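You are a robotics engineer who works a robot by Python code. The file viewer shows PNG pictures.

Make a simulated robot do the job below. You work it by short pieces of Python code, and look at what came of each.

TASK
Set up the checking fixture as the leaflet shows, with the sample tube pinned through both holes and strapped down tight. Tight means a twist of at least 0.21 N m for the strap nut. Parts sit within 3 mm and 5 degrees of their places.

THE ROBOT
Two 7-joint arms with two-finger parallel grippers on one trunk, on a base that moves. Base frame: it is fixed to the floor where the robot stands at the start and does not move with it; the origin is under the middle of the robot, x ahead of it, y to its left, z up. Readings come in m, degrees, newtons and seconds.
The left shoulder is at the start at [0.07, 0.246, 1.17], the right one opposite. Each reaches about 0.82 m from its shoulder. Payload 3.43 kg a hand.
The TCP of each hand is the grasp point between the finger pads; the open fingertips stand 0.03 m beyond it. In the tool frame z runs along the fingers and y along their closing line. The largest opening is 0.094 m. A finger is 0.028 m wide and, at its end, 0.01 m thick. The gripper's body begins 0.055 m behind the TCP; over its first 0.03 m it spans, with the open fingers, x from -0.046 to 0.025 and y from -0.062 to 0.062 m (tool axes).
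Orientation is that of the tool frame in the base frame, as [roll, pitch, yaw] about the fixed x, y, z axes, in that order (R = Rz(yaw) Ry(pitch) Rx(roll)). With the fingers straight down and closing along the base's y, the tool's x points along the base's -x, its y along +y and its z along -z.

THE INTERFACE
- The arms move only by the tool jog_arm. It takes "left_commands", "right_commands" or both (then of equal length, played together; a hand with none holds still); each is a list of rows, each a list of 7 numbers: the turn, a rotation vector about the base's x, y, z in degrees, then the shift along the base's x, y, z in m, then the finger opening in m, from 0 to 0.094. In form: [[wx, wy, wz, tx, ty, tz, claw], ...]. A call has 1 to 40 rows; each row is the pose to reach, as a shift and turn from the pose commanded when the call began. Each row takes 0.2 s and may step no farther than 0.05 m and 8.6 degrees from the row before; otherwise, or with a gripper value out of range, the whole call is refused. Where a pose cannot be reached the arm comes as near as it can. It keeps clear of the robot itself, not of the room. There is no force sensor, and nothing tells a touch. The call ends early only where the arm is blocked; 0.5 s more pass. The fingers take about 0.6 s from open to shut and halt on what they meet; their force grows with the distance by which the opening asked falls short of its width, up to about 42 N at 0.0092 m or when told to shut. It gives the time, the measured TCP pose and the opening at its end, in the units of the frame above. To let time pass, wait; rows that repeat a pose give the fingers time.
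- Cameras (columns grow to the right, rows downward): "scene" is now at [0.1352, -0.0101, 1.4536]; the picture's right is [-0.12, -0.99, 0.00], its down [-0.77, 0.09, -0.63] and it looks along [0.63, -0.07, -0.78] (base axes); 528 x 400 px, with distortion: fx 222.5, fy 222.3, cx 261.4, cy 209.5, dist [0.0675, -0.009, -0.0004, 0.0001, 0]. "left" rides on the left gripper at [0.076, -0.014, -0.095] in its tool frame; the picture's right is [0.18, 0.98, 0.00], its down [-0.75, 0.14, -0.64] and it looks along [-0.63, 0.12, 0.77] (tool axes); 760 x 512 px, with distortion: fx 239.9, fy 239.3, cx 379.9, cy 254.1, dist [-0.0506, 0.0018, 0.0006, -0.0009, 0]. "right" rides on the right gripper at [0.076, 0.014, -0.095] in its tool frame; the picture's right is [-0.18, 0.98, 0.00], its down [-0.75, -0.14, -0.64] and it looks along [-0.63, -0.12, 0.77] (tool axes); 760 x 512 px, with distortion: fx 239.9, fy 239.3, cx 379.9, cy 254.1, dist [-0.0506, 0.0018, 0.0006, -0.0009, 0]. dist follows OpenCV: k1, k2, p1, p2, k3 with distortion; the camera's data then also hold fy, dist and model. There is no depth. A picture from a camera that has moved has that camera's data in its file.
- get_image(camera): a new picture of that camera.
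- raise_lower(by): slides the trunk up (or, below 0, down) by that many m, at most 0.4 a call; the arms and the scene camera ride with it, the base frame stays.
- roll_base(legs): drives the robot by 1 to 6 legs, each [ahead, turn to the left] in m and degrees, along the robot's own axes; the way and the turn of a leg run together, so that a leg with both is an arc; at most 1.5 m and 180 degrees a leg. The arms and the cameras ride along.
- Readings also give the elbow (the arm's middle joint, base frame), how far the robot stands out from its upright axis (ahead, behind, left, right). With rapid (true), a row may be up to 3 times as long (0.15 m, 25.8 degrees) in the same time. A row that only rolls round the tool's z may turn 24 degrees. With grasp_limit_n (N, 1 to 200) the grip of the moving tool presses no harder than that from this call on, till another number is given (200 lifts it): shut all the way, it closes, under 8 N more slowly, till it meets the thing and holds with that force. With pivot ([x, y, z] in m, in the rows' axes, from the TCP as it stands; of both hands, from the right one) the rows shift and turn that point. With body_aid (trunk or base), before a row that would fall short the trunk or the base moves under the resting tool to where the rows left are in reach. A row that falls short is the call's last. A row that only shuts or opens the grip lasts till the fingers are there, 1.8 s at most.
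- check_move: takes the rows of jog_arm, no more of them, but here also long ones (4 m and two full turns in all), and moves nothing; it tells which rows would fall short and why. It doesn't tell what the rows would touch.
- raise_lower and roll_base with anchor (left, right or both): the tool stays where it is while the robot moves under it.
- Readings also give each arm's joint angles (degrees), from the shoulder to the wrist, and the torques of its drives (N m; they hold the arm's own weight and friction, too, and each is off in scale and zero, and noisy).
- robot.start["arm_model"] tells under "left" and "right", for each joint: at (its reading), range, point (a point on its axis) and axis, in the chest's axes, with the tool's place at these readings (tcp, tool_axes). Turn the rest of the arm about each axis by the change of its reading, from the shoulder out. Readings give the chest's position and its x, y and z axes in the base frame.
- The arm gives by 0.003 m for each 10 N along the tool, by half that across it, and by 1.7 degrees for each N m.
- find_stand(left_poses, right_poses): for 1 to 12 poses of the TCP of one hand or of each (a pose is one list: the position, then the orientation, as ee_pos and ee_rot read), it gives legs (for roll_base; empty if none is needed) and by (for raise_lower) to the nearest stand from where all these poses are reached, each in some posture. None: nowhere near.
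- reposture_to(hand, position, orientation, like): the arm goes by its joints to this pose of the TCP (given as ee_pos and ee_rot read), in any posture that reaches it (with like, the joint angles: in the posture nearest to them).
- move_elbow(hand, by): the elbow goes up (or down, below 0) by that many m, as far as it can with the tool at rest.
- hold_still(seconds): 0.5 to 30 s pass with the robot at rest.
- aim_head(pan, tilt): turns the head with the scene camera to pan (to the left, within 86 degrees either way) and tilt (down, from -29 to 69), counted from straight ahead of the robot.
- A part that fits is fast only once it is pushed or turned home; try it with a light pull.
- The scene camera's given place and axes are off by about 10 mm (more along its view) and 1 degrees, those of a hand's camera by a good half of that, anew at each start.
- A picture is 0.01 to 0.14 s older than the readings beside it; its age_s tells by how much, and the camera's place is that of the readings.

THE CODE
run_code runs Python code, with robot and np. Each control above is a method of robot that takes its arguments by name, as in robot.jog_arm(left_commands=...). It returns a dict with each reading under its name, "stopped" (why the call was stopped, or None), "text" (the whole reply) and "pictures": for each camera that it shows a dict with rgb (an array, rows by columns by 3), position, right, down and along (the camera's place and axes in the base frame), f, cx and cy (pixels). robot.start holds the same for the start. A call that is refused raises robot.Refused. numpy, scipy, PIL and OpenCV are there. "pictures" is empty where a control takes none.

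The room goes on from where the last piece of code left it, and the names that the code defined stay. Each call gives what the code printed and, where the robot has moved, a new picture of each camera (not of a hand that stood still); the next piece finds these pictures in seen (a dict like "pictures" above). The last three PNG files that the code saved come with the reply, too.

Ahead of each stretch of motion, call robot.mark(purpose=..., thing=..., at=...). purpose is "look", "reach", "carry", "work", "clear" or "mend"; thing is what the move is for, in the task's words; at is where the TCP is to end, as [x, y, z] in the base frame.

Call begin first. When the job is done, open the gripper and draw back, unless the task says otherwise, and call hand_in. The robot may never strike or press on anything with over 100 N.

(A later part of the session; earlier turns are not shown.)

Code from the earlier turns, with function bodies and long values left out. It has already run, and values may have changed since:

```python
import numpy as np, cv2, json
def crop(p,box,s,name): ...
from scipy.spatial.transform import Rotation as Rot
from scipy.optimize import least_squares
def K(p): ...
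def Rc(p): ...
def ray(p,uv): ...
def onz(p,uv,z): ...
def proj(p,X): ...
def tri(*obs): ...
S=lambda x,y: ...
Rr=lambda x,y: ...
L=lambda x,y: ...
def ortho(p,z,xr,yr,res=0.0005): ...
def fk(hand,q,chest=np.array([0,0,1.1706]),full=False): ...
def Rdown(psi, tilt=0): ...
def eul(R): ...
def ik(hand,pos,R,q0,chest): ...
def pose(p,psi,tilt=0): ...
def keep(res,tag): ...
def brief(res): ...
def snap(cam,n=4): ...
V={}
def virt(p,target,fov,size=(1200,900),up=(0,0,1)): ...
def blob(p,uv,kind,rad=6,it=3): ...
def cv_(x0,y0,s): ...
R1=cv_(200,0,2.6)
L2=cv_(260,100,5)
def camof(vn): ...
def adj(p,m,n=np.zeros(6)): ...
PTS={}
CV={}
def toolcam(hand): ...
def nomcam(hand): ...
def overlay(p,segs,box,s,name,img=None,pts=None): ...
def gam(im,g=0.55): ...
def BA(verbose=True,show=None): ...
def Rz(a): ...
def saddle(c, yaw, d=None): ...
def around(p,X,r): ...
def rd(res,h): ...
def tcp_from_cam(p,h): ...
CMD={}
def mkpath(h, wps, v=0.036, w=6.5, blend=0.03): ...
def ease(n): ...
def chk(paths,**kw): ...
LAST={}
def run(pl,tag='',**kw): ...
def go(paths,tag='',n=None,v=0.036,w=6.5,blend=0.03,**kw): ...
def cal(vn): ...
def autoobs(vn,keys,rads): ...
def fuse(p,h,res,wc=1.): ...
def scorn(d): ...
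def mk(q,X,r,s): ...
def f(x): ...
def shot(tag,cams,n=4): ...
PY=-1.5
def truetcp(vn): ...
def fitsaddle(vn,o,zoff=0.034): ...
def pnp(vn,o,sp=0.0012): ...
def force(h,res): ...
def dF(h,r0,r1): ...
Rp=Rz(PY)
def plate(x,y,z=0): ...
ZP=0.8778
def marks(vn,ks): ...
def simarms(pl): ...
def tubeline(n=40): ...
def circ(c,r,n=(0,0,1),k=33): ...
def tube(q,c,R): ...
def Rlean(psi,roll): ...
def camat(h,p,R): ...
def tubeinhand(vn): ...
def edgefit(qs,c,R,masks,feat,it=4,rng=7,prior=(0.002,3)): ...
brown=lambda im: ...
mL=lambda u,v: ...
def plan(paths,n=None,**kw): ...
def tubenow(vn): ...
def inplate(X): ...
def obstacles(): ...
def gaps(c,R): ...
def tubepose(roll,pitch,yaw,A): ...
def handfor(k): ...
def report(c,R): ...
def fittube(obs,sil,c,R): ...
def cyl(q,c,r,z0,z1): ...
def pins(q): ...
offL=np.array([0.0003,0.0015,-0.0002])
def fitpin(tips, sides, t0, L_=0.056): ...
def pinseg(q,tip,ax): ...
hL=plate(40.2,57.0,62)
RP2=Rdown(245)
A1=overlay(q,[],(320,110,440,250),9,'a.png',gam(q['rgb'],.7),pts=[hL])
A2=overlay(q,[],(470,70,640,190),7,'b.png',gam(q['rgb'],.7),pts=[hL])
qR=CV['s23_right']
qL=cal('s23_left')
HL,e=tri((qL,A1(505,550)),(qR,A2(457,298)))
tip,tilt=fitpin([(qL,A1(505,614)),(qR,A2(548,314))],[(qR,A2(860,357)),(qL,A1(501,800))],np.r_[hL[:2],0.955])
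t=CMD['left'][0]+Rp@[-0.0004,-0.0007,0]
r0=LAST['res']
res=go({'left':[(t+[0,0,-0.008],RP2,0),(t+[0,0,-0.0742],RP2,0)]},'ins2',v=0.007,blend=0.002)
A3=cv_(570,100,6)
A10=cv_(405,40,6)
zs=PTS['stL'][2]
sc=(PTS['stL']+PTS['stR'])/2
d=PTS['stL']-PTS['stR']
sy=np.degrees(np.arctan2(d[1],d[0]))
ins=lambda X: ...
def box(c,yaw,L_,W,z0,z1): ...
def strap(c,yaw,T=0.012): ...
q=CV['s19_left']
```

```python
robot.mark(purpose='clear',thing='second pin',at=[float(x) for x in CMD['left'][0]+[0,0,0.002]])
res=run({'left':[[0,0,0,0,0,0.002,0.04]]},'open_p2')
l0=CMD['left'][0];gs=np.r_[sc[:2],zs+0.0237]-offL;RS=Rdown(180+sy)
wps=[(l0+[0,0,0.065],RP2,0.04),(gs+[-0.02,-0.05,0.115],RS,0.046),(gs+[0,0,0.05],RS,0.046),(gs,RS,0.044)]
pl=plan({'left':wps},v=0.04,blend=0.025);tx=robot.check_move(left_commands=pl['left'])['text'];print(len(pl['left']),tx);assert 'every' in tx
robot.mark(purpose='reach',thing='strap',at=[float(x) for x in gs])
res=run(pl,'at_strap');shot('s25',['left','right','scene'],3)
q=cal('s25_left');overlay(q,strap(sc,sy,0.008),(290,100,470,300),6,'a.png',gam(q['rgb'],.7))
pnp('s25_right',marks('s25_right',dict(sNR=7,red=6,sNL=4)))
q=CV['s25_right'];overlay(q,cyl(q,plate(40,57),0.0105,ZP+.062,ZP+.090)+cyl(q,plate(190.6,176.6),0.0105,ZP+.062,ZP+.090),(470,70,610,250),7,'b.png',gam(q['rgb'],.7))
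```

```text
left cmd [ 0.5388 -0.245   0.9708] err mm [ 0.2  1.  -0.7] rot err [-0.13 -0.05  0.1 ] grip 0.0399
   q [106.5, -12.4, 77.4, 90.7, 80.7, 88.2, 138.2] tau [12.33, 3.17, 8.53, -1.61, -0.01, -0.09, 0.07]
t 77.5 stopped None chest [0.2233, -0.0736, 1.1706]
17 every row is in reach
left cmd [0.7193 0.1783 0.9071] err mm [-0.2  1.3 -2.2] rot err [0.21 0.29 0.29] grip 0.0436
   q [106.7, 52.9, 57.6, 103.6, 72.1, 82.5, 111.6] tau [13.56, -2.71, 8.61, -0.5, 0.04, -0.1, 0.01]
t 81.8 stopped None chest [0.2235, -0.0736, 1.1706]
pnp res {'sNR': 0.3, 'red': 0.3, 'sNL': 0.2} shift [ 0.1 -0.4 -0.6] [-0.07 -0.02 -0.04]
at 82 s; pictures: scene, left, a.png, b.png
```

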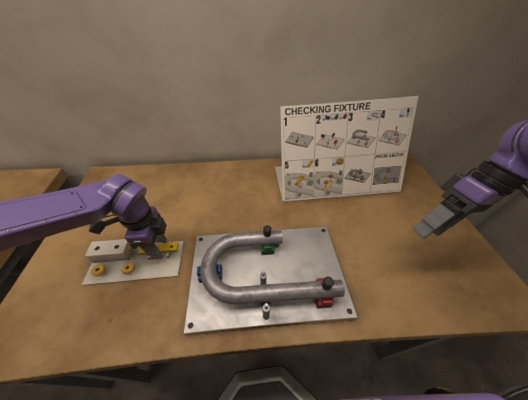

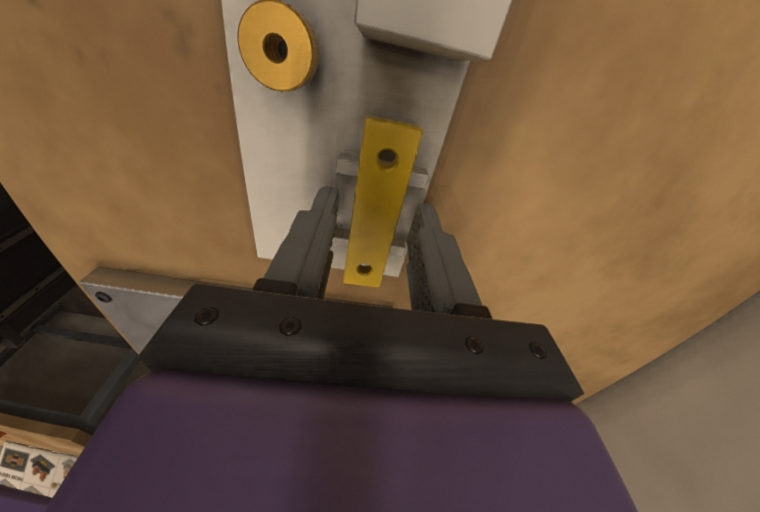

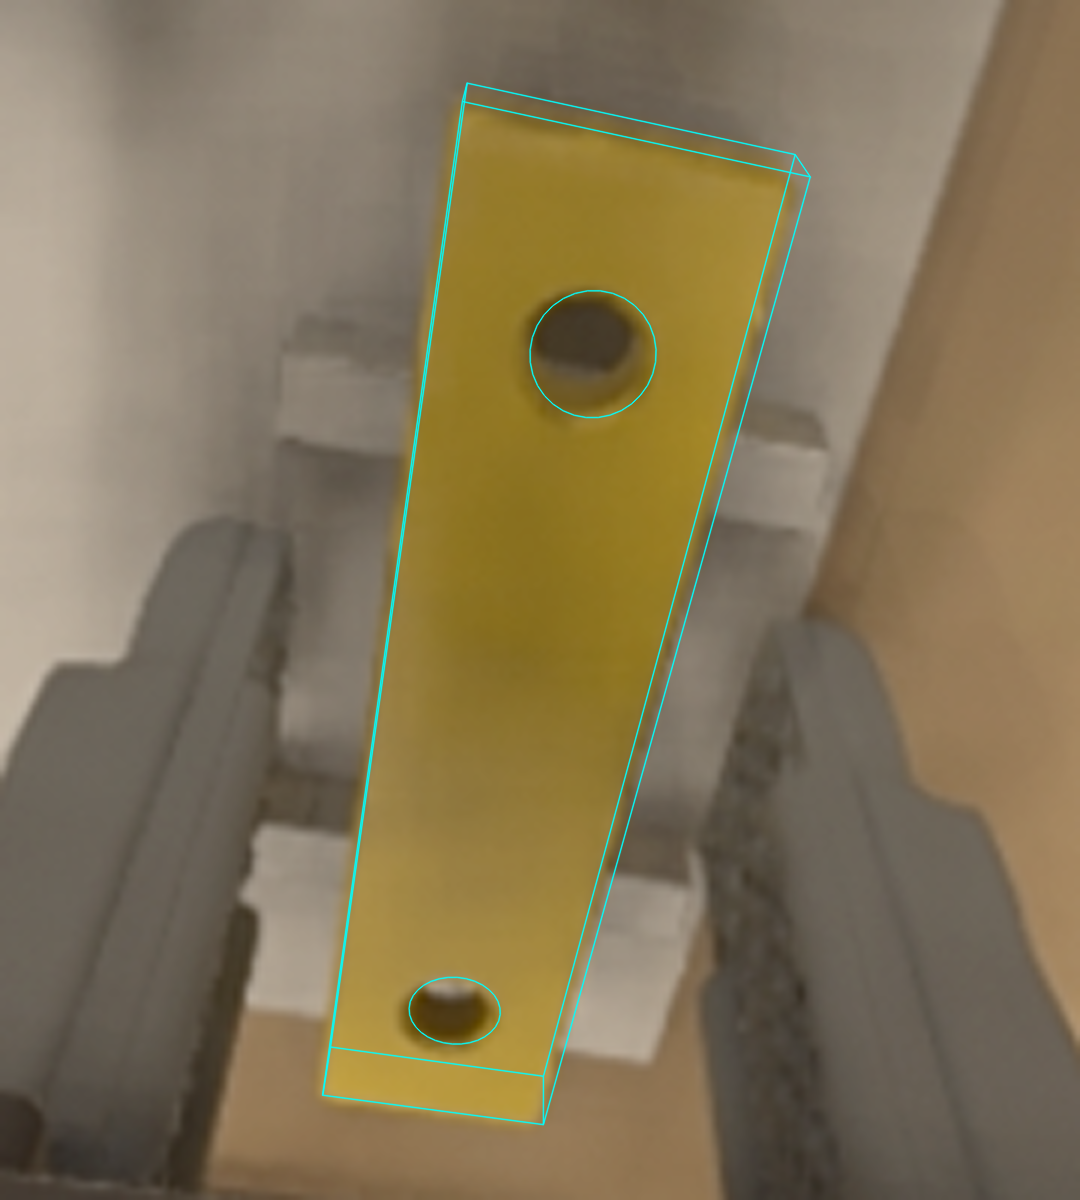

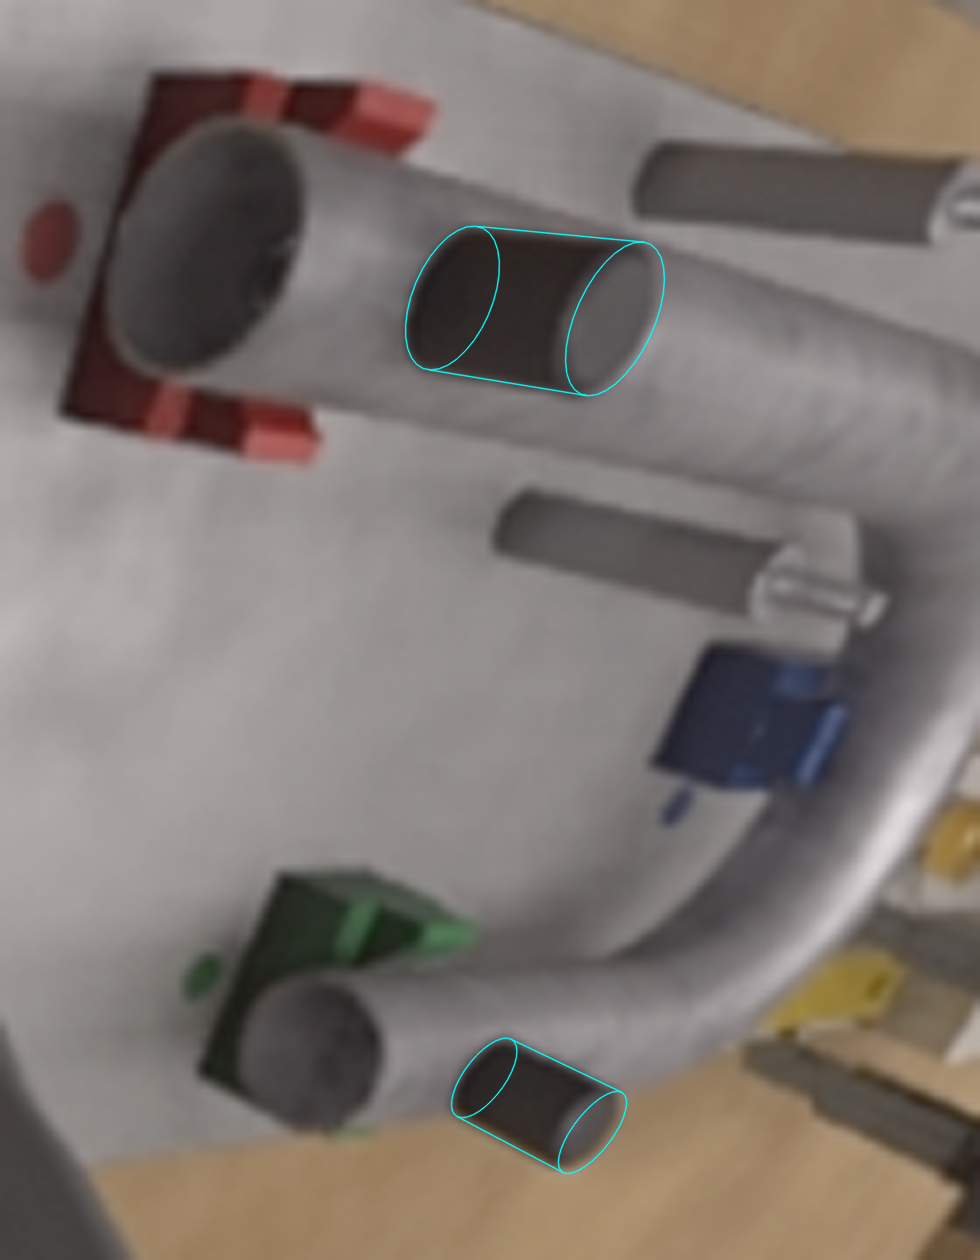

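```python
res=run({'left':[[0,0,0,0,0,0.0006,0.036],[0,0,0,0,0,0.0006,0.]]},'grip_strap');shot('s26',['left'],3)
assert 0.021<res['left_grip_width']<0.03
def fitstrap(q,o,c0,R0,pz=0.0008,pr=0.5):
    Pm=dict(hn=[-0.036,0,0],hf=[0.036,0,0],nl=[-0.052,0.013,0],nr=[-0.052,-0.013,0],fl=[0.052,0.013,0],fr=[0.052,-0.013,0])
    def f(x):
        R=R0@Rot.from_rotvec(x[3:]).as_matrix();c=c0+R0@x[:3]
        return np.r_[(proj(q,[R@Pm[k]+c for k in o])-np.array(list(o.values()))).ravel()/0.4,x[2]/pz,x[3:5]/np.radians(pr)]
    r=least_squares(f,np.zeros(6),x_scale=1e-3);x=r.x;print('mm',x[:3]*1e3,'deg',np.degrees(x[3:]),np.round(r.fun[:-3]*.4,1));return c0+R0@x[:3],R0@Rot.from_rotvec(x[3:]).as_matrix()
stc=(PTS['st1']+PTS['st2'])/2;ts=np.r_[stc[:2],1.002]-[0,0.001,0];RD=Rdown(180+PY);l0=CMD['left'][0]
wps=[(l0+[0,0,0.06],RS,0),(l0+[-0.03,-0.05,0.12],Rdown(250),0),(ts+[0.005,0.01,0.025],RD,0),(ts,RD,0)]
pl=plan({'left':wps},v=0.036,w=7,blend=0.025);tx=robot.check_move(left_commands=pl['left'])['text'];print(len(pl['left']),tx);assert 'every' in tx
robot.mark(purpose='carry',thing='strap',at=[float(x) for x in np.r_[stc[:2],0.971]])
res=run(pl,'pre_strap');shot('s27',['left','right','scene'])
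q=cal('s27_left');A1=overlay(q,[],(300,85,460,295),6,'a.png',gam(q['rgb'],.7),pts=[PTS['st1'],PTS['st2']])
pnp('s27_right',marks('s27_right',dict(sNR=7,red=6)))
q=CV['s27_right'];A2=overlay(q,[],(550,70,690,190),9,'b.png',gam(q['rgb'],.7),pts=[PTS['st1'],PTS['st2']])
```

```text
left cmd [0.7193 0.1783 0.9077] err mm [-0.2  1.2 -2.5] rot err [0.21 0.29 0.29] grip 0.0256
   q [106.8, 52.8, 57.6, 103.6, 72.1, 82.6, 111.6] tau [14.37, -2.72, 9.05, -0.48, -0.03, -0.16, 0.07]
t 82.5 stopped None chest [0.224, -0.0751, 1.1698]
17 every row is in reach
left cmd [ 0.5427 -0.1047  1.002 ] err mm [-0.3  1.3  0. ] rot err [-0.1  0.   0.1] grip 0.0255
   q [114.3, 15.1, 75.6, 118.6, 82.6, 86.3, 71.1] tau [12.63, 1.75, 8.0, -2.04, 0.05, -0.06, 0.07]
t 86.5 stopped None chest [0.2238, -0.0753, 1.1698]
pnp res {'sNR': 0.7, 'red': 0.7} shift [ 0.2 -0.4 -0.4] [-0.01 -0.03  0.02]
at 86 s; pictures: scene, left, a.png, b.png
```

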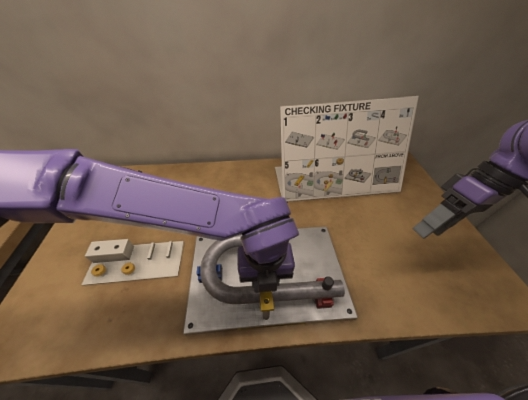

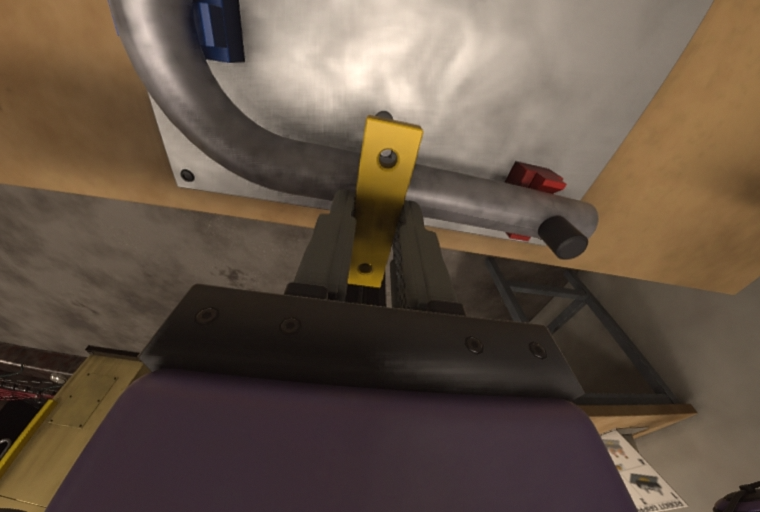

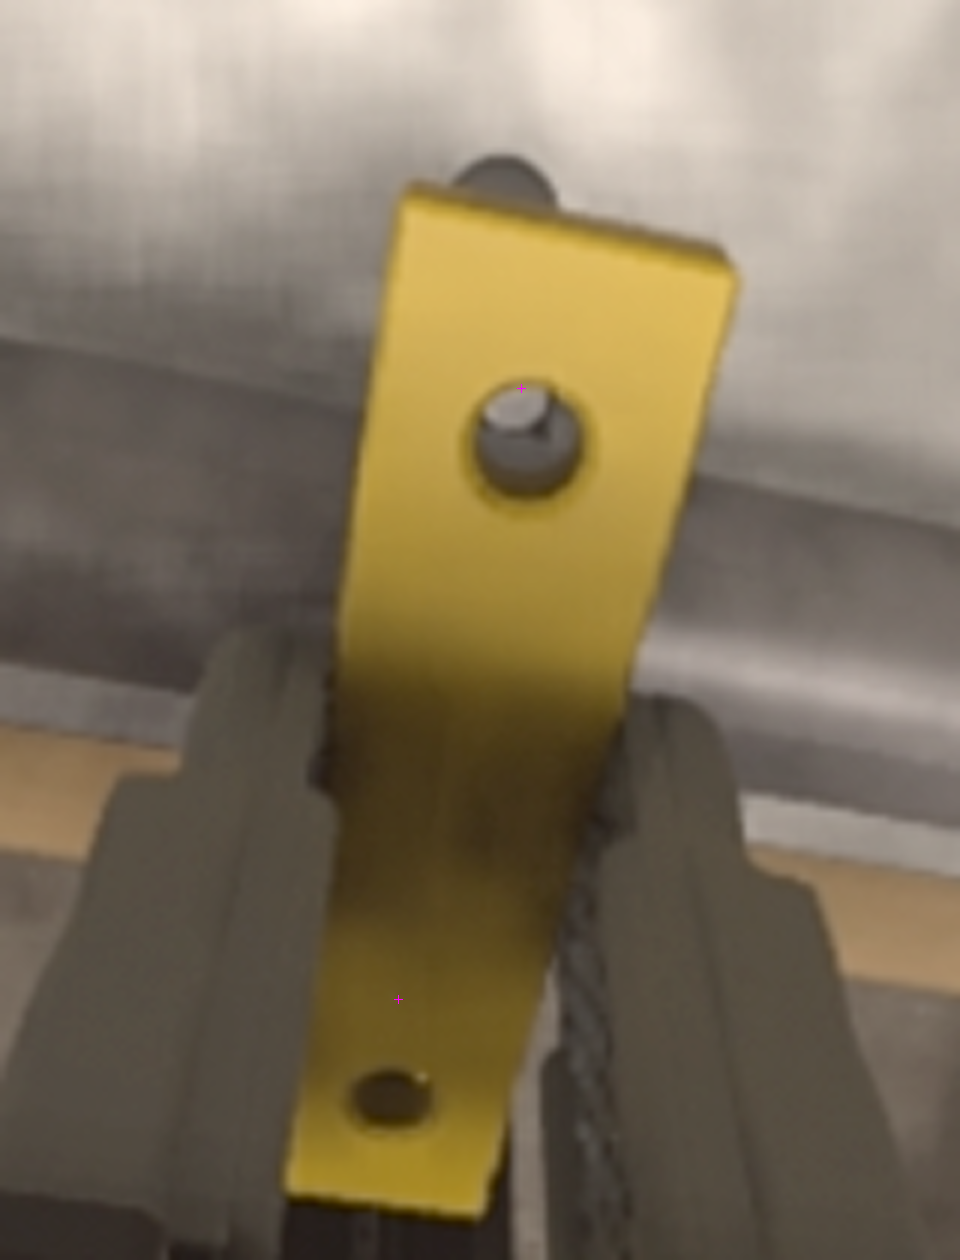

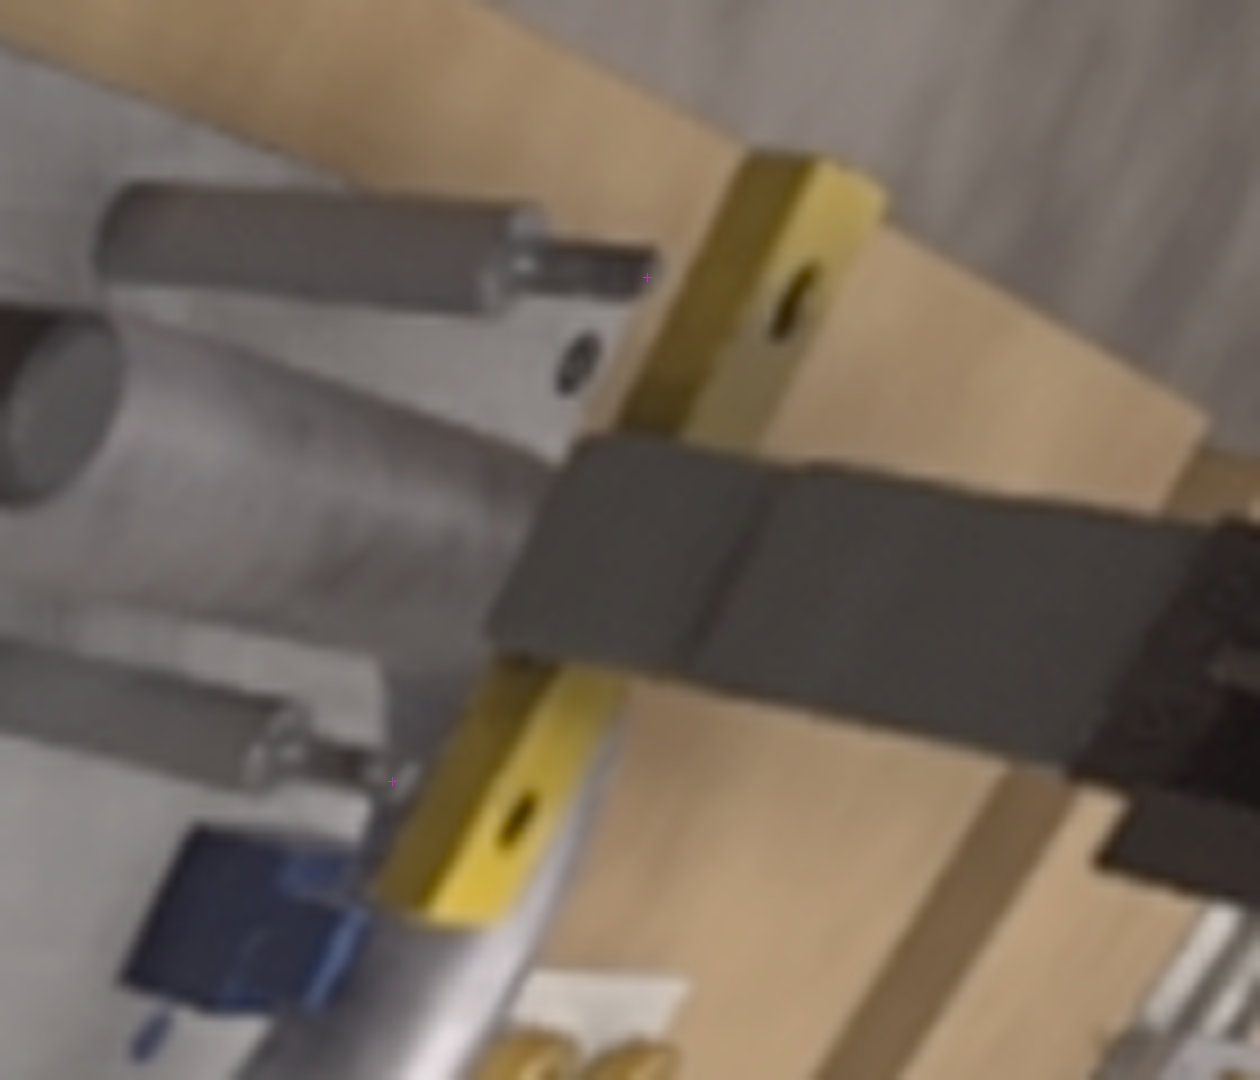

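```python
o=marks('s27_left',dict(sNL=10));o['st2']=A1(516,399);pnp('s27_left',o);qL=CV['s27_left'];tt,Rt=truetcp('s27_left');R0=Rt@np.diag([-1.,1,-1])
cS,RSn=fitstrap(qL,dict(hn=A1(529,449),hf=A1(390,1098),nl=A1(743,273),nr=A1(401,203),fl=A1(486,1222),fr=A1(284,1194)),tt+R0@[0,0,-0.0235],R0)
print('tcp',inplate(tt),'cmd',inplate(CMD['left'][0]));print('holes',inplate([cS+RSn@[-0.036,0,0],cS+RSn@[0.036,0,0]]),'studs',inplate([PTS['st2'],PTS['st1']]))
qR=CV['s27_right']
print(inplate(tri((qL,A1(529,449)),(qR,A2(520,817)))[0]),inplate(tri((qL,A1(390,1098)),(qR,A2(796,305)))[0]))
print('right only',inplate(onz(qR,A2(520,817),cS[2])),inplate(onz(qR,A2(796,305),cS[2])))
overlay(qL,strap(cS,RSn,0.008)+[circ(PTS['st2'],0.0029),circ(PTS['st2']-[0,0,.001],0.004),circ(np.r_[PTS['st2'][:2],ZP],0.008)],(355,100,435,180),12,'a.png',gam(qL['rgb'],.7))
```

```text
pnp res {'sNL': 0.3, 'st2': 0.2} shift [ 0.7 -0.3 -0.8] [-0.01  0.02  0.1 ]
mm [ 0.3674  0.6345 -0.2789] deg [ 0.1833 -0.7761  0.4042] [ 0.3  0.4  1.8  1.1 -0.1 -0.1 -0.3 -0.1  0.7 -0.8 -2.3 -0.7]
tcp [[ 41.3 196.3 122.9]] cmd [[ 40.  195.7 124.2]]
holes [[ 76.9 195.9  98.6]
 [  4.9 195.3  99.6]] studs [[ 76.  196.6  81.1]
 [  4.1 196.8  81.6]]
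[[ 77.  196.3 100.5]] [[  6.  196.8 101. ]]
right only [[ 76.6 200.4  99.1]] [[  4.8 203.   99.1]]
at 86 s; pictures: a.png
```

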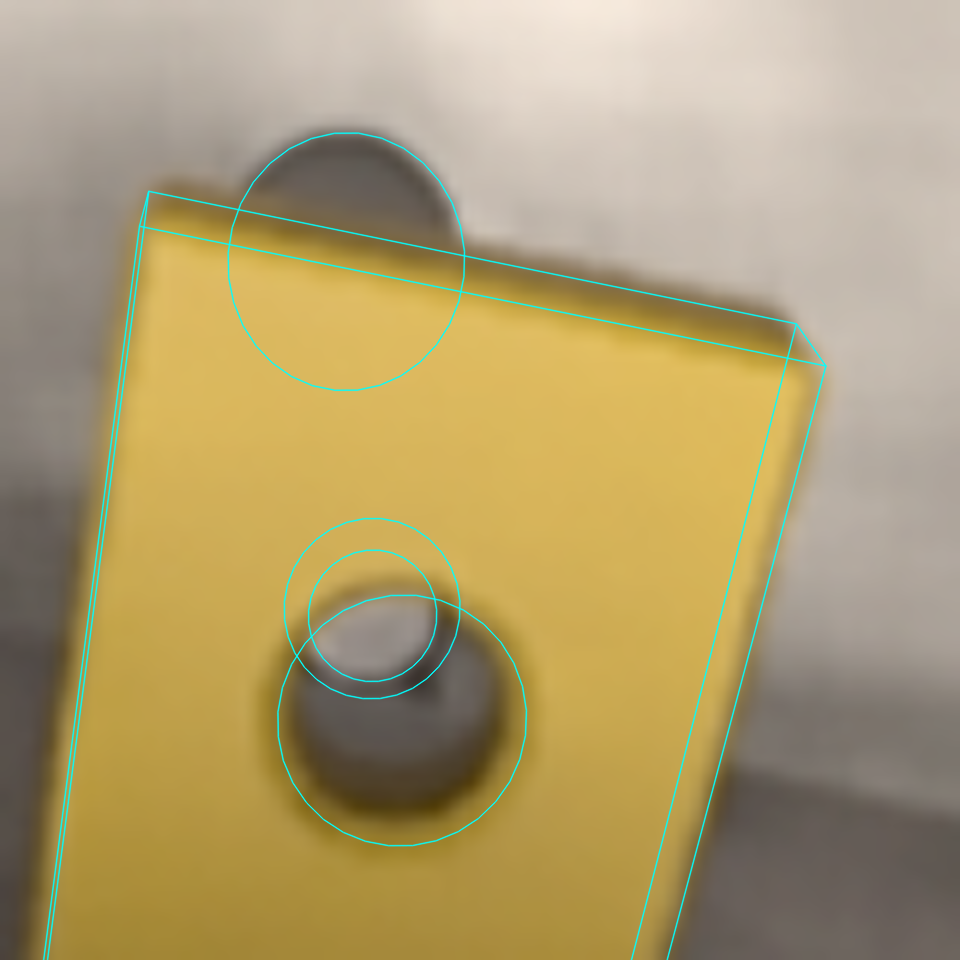

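```python
t=CMD['left'][0]+Rp@[-0.0012,0.0005,0];r0=LAST['res']
res=go({'left':[(t+[0,0,-0.005],RD,0),(t+[0,0,-0.017],RD,0)]},'strap_a',v=0.006,blend=0.002);print('force',dF('left',r0,res))
shot('s28',['left','right'],2)
overlay(cal('s28_left'),[],(355,100,435,190),9,'a.png',gam(V['s28_left']['rgb'],.7))
overlay(cal('s28_right'),[],(550,70,690,190),7,'b.png',gam(V['s28_right']['rgb'],.7))
```

```text
left cmd [ 0.5415 -0.1042  0.985 ] err mm [ 0.7  0.6 -1.3] rot err [ 0.  -0.   0.1] grip 0.0255
   q [112.8, 14.5, 74.1, 118.9, 80.9, 84.6, 72.7] tau [12.09, 1.07, 8.22, -1.95, -0.07, -0.17, 0.06]
t 88.1 stopped None chest [0.2239, -0.0754, 1.1698]
force [ 0.2219 -0.8885 -1.095 ]
at 88 s; pictures: scene, left, a.png, b.png
```

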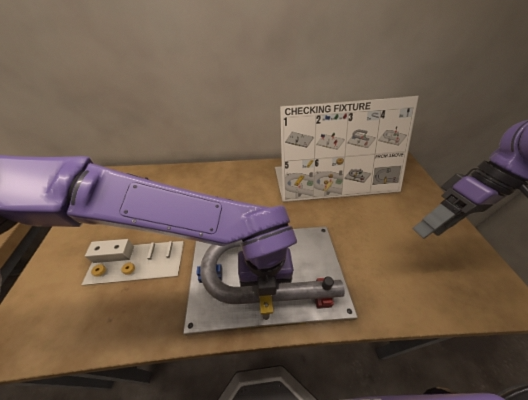

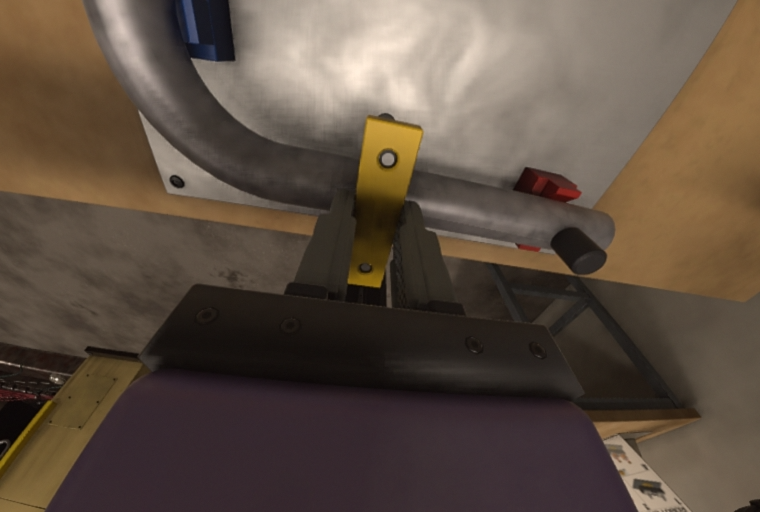

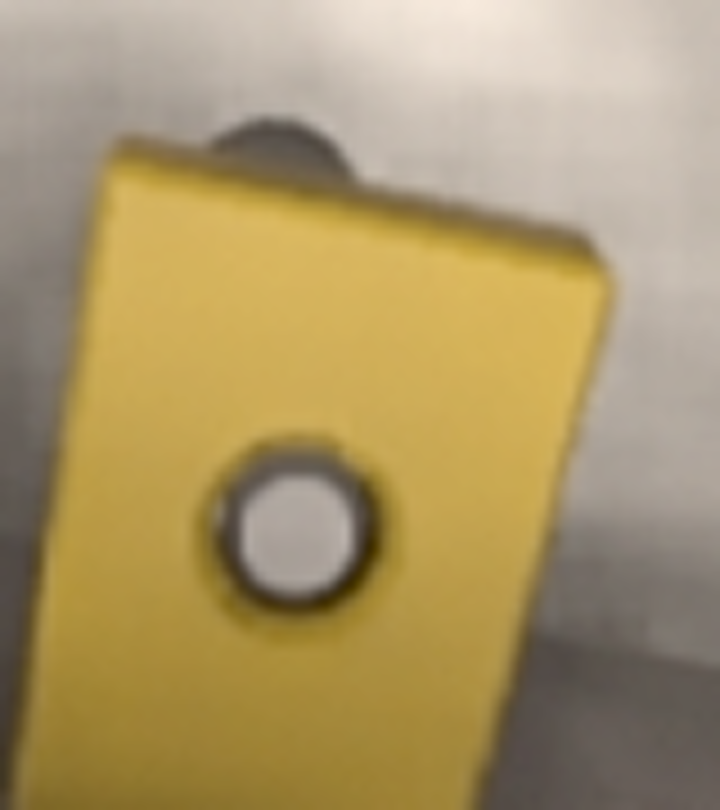

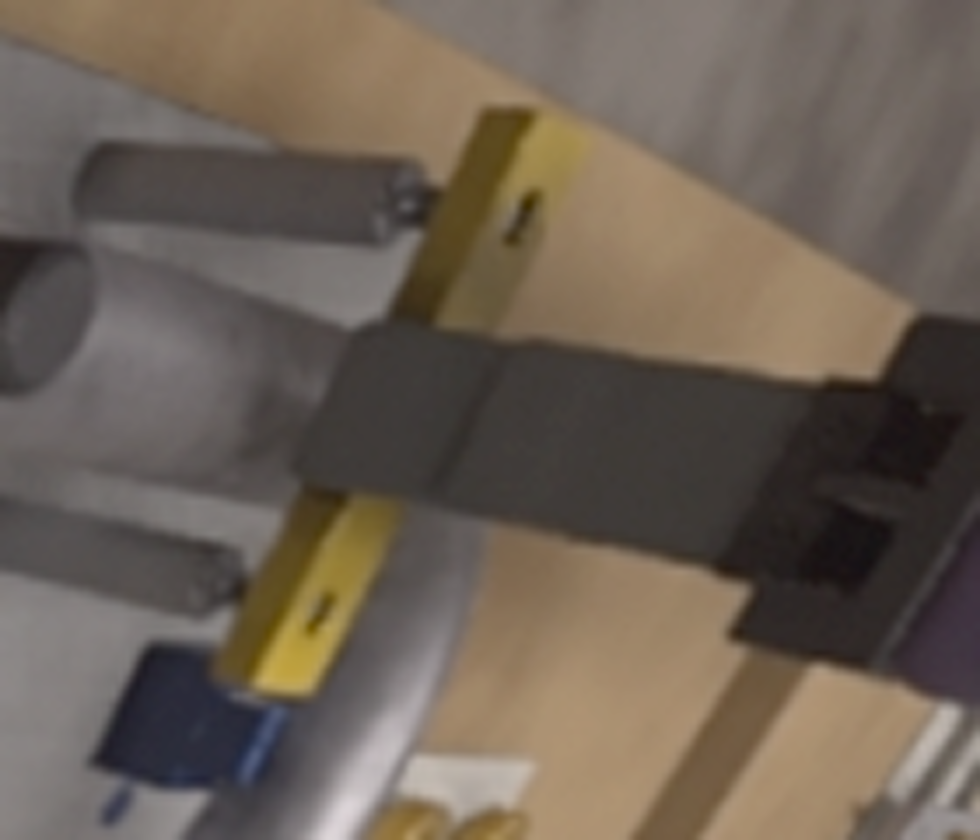

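```python
t=CMD['left'][0];r0=LAST['res']
res=go({'left':[(t+[0,0,-0.014],RD,0)]},'strap_b',v=0.006,blend=0.002);print('force',dF('left',r0,res))
shot('s29',['left','right'],3);print(inplate(V['s29_left']['tcp']))
pnp('s29_right',marks('s29_right',dict(sNR=7,red=6,sNL=4)))
q=CV['s29_right'];overlay(q,strap(plate(40,196.7,70),PY,0.008),(550,70,690,190),8,'b.png',gam(q['rgb'],.7))
# nut geometry from the close views
qq=cal('s25_left');overlay(qq,cyl(qq,PTS['n1'],0.0165,PTS['n1'][2]-0.012,PTS['n1'][2]),(225,0,335,105),9,'a.png',gam(qq['rgb'],.7))
qq=CV['s7_left'];overlay(qq,cyl(qq,PTS['n1'],0.0165,PTS['n1'][2]-0.012,PTS['n1'][2]),(705,200,760,255),16,'c.png',gam(qq['rgb'],.7))
```

```text
left cmd [ 0.5415 -0.1042  0.971 ] err mm [-1.4  0.1  2.3] rot err [ 0.2  -0.11  0.1 ] grip 0.0256
   q [111.7, 14.1, 72.9, 118.9, 79.7, 83.5, 73.6] tau [10.85, 0.71, 6.07, -0.77, -0.14, -0.35, 0.11]
t 89.1 stopped None chest [0.2234, -0.0747, 1.1707]
force [ 0.1634 -0.8174 -7.1032]
[[ 39.3 196.8  94.3]]
pnp res {'sNR': 0.4, 'red': 0.7, 'sNL': 0.5} shift [-0.2  0.1 -0.7] [-0.1  -0.01 -0.11]
at 89 s; pictures: scene, left, b.png, a.png, c.png
```

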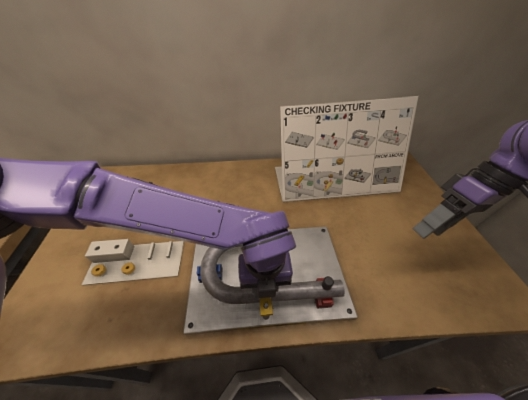

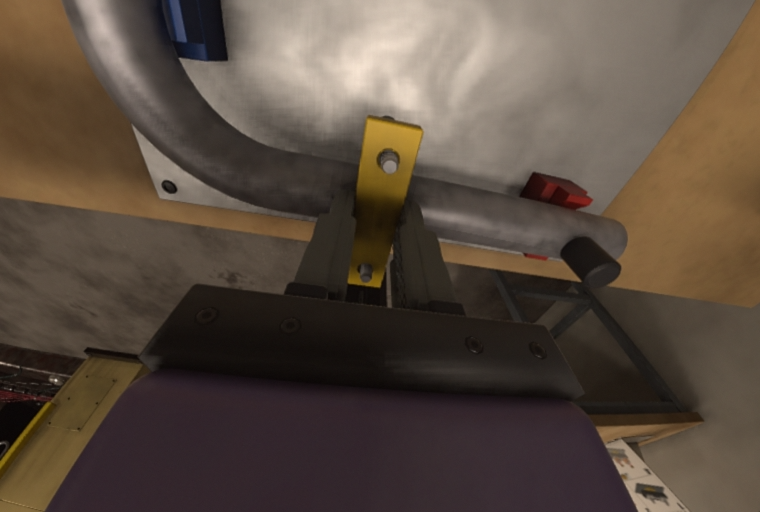

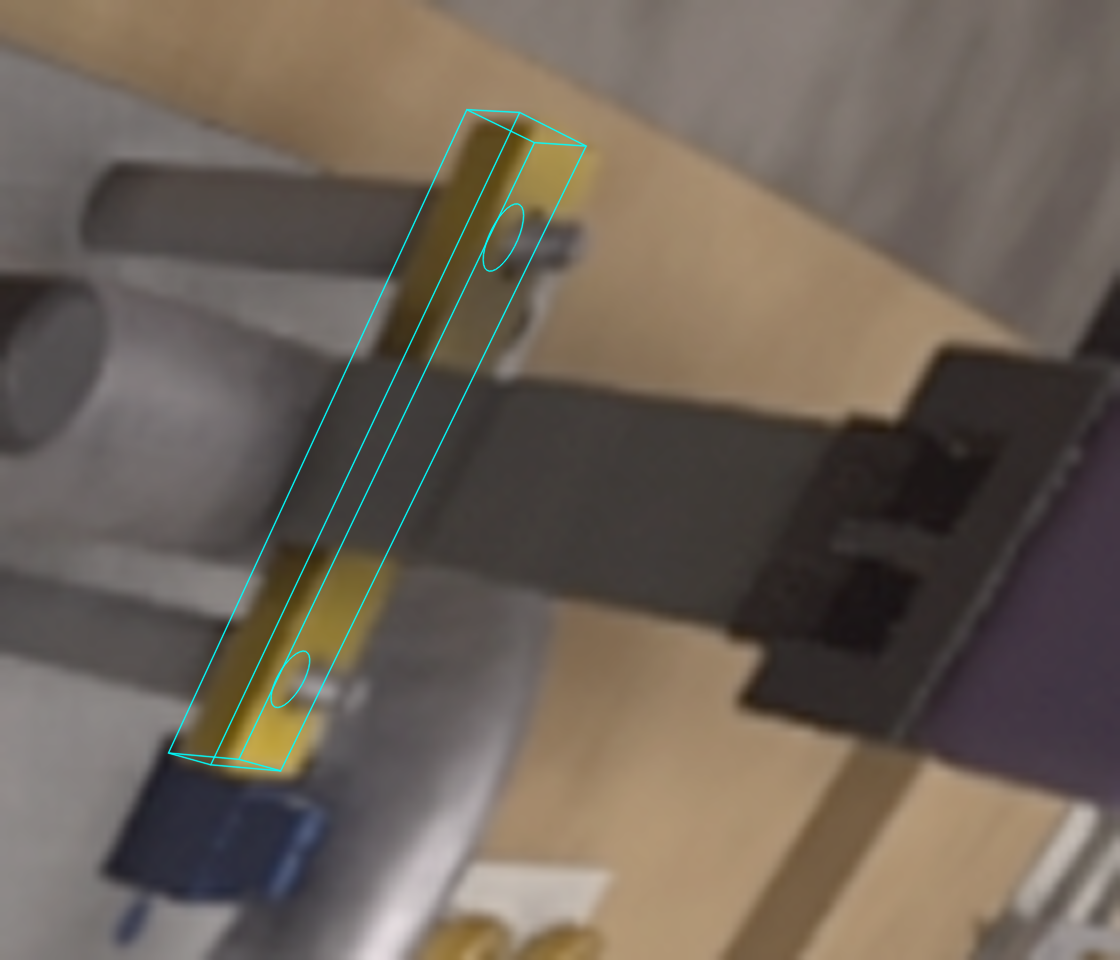

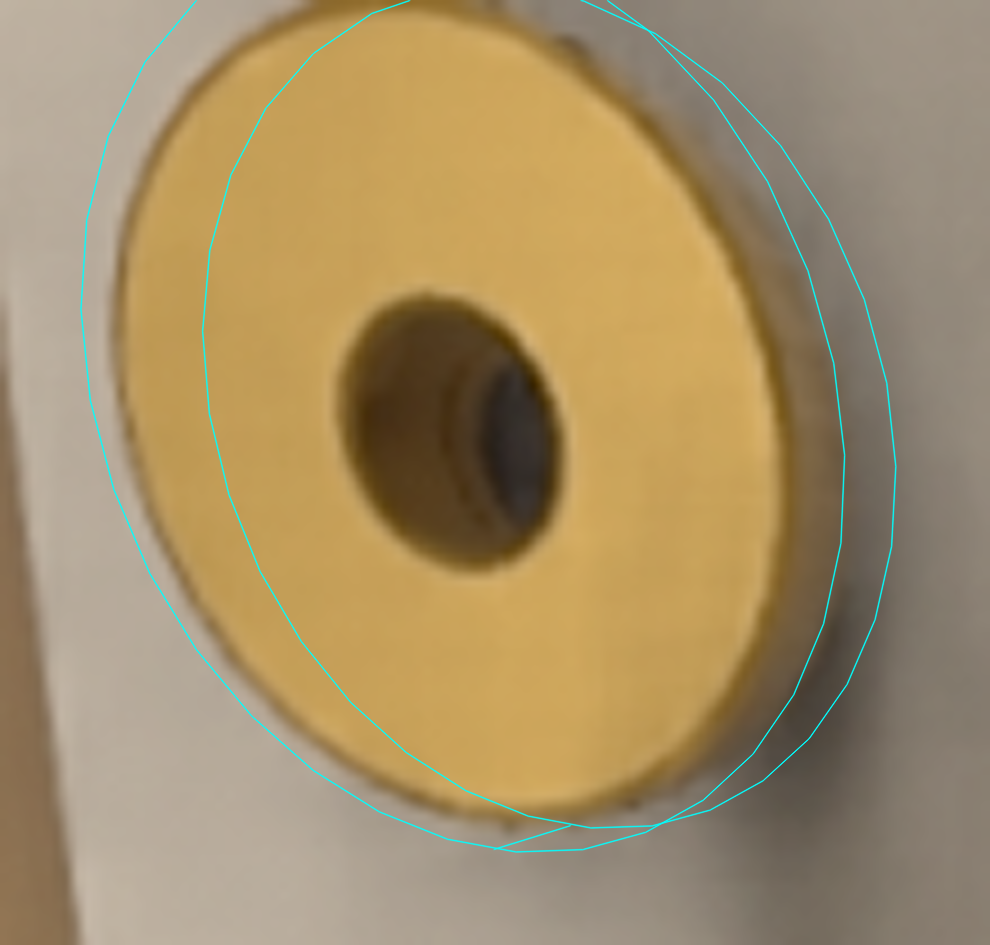

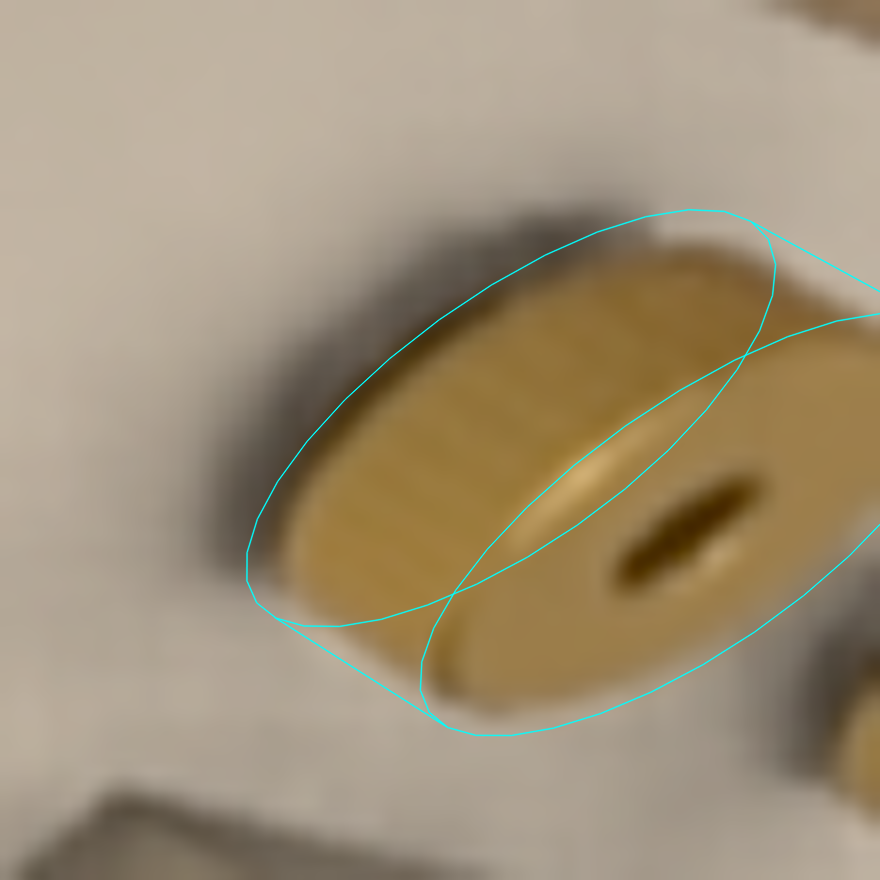

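```python
A3=cv_(570,100,6)
print('tray corner',tri((CV['s7_left'],A3(609,420)),(CV['s1_left'],L2(676,433)),(CV['s1_right'],R1(1130,272)),(cal('s25_left'),(257.5,258))))
print('holder corner',tri((CV['s7_left'],A3(1055,1035)),(CV['s10_left'],A10(432,568))),tri((CV['s7_left'],A3(835,1203)),(CV['s10_left'],A10(138,600))))
def nutseg(q,top,h=0.012,H=0.017,r2=0.009): return cyl(q,top,0.015,top[2]-h,top[2])+cyl(q,top,r2,top[2]-H,top[2]-h)+[circ(top,0.005)]
q=CV['s7_left'];overlay(q,nutseg(q,PTS['n1']),(705,200,760,255),14,'a.png',gam(q['rgb'],.6))
q=cal('s8_left');crop(V['s8_left'],(700,190,760,280),10,'b.png')
q=cal('s22_left');overlay(q,nutseg(q,PTS['n1'])+nutseg(q,PTS['n2']),(270,145,345,280),8,'c.png',gam(q['rgb'],.6))
```

```text
tray corner (array([0.6381, 0.1214, 0.8618]), [0.0003388146773419751, 0.0010511811308200204, 0.0007150757738164586, 0.0006173023624456054])
holder corner (array([0.7024, 0.2604, 0.901 ]), [0.0001498502417062569, 0.00014985024170611135]) (array([0.7465, 0.2602, 0.9011]), [0.0004273956174031245, 0.0004273956174030954])
at 89 s; pictures: a.png, b.png, c.png
```

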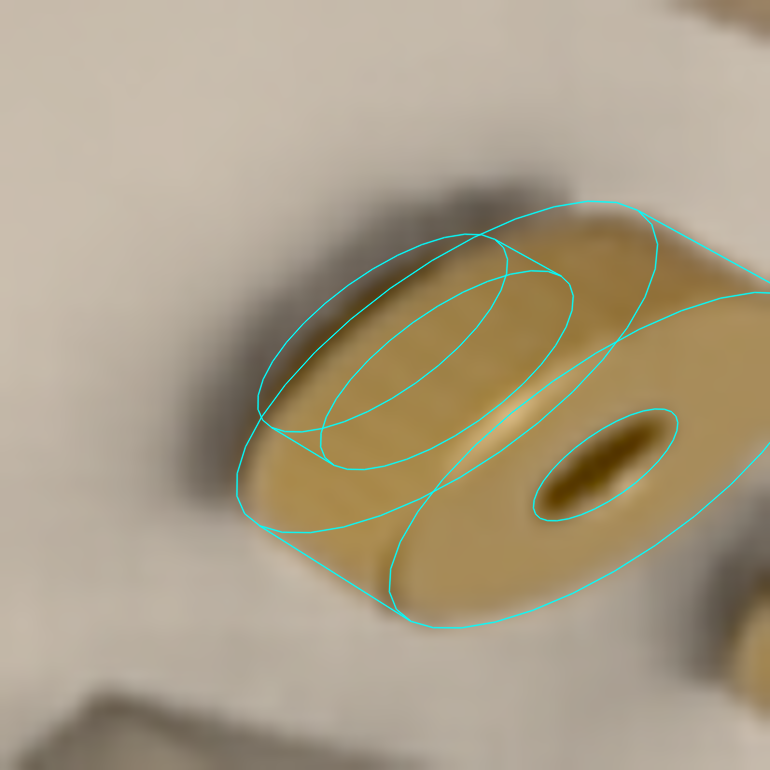

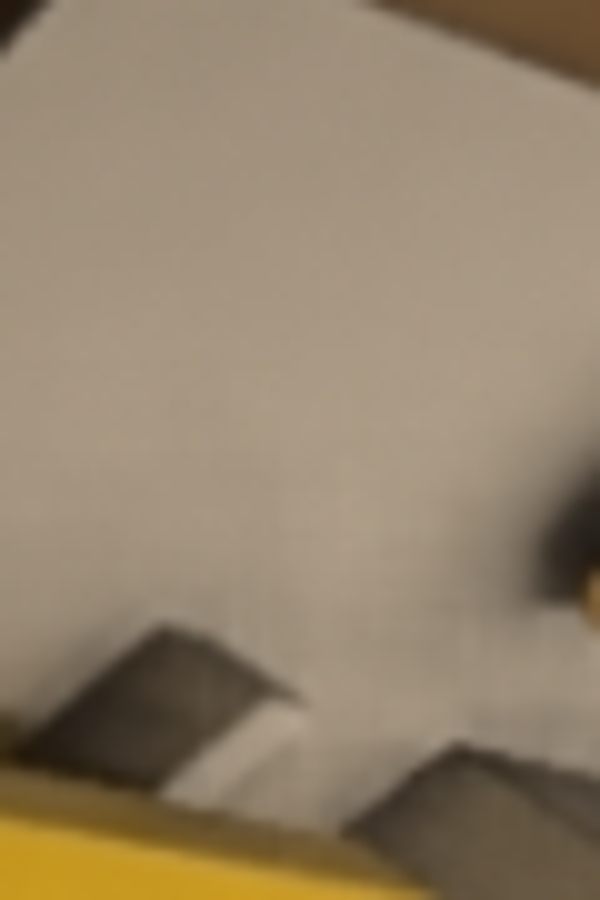

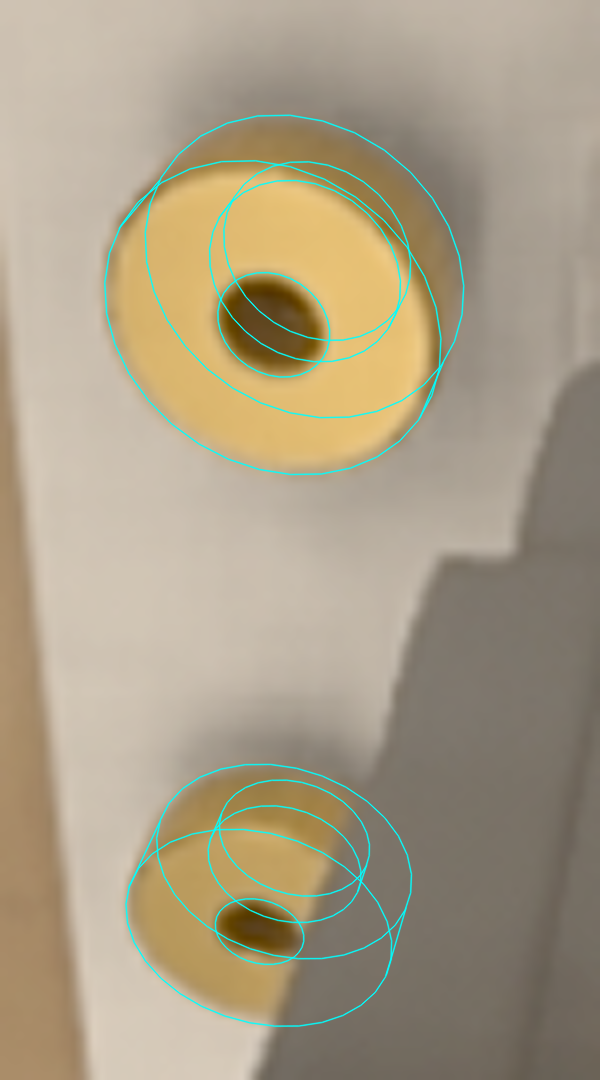

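```python
robot.mark(purpose='clear',thing='strap',at=[float(x) for x in CMD['left'][0]+[0,0,0.002]])
res=run({'left':[[0,0,0,0,0,0.002,0.044]]},'open_s')
offL=np.array([-0.0002,0.0013,-0.0008])
l0=CMD['left'][0];gn=np.r_[PTS['n1'][:2],0.8957]-offL
wps=[(l0+[0,0,0.05],RD,0.044),(gn+[-0.02,-0.06,0.115],RD,0.048),(gn+[0,0,0.05],RD,0.048),(gn,RD,0.046)]
pl=plan({'left':wps},v=0.04,blend=0.025);tx=robot.check_move(left_commands=pl['left'])['text'];print(len(pl['left']),tx);assert 'every' in tx
robot.mark(purpose='reach',thing='first strap nut',at=[float(x) for x in gn])
res=run(pl,'at_nut1');shot('s30',['left','right','scene'],3)
q=cal('s30_left');A1=overlay(q,nutseg(q,PTS['n1']),(300,150,460,280),7,'a.png',gam(q['rgb'],.7))
pnp('s30_right',marks('s30_right',dict(sNR=7,red=6)))
q=CV['s30_right'];A2=overlay(q,strap(plate(40,196.7,70),PY,0.008),(550,70,690,190),8,'b.png',gam(q['rgb'],.7),pts=[PTS['st1'],PTS['st2']])
```

```text
left cmd [ 0.5415 -0.1042  0.973 ] err mm [-0.1  3.4  0.1] rot err [ 0.2  -0.11  0.1 ] grip 0.0444
   q [111.7, 14.1, 72.9, 119.0, 79.7, 83.4, 73.7] tau [12.48, 2.0, 7.8, -1.11, -0.03, -0.09, 0.1]
t 89.8 stopped None chest [0.2238, -0.0748, 1.1705]
15 every row is in reach
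left cmd [0.6699 0.2497 0.8965] err mm [ 1.1  2.5 -0.1] rot err [-0.09  0.2  -0.1 ] grip 0.0465
   q [117.2, 67.7, 44.7, 112.9, 69.1, 80.6, 16.0] tau [11.83, -3.88, 8.1, 0.47, -0.13, -0.15, 0.1]
t 93.4 stopped None chest [0.2237, -0.0747, 1.1705]
pnp res {'sNR': 0.3, 'red': 0.3} shift [ 0.3 -0.7 -0.4] [-0.03 -0.02  0.  ]
at 93 s; pictures: scene, left, a.png, b.png
```

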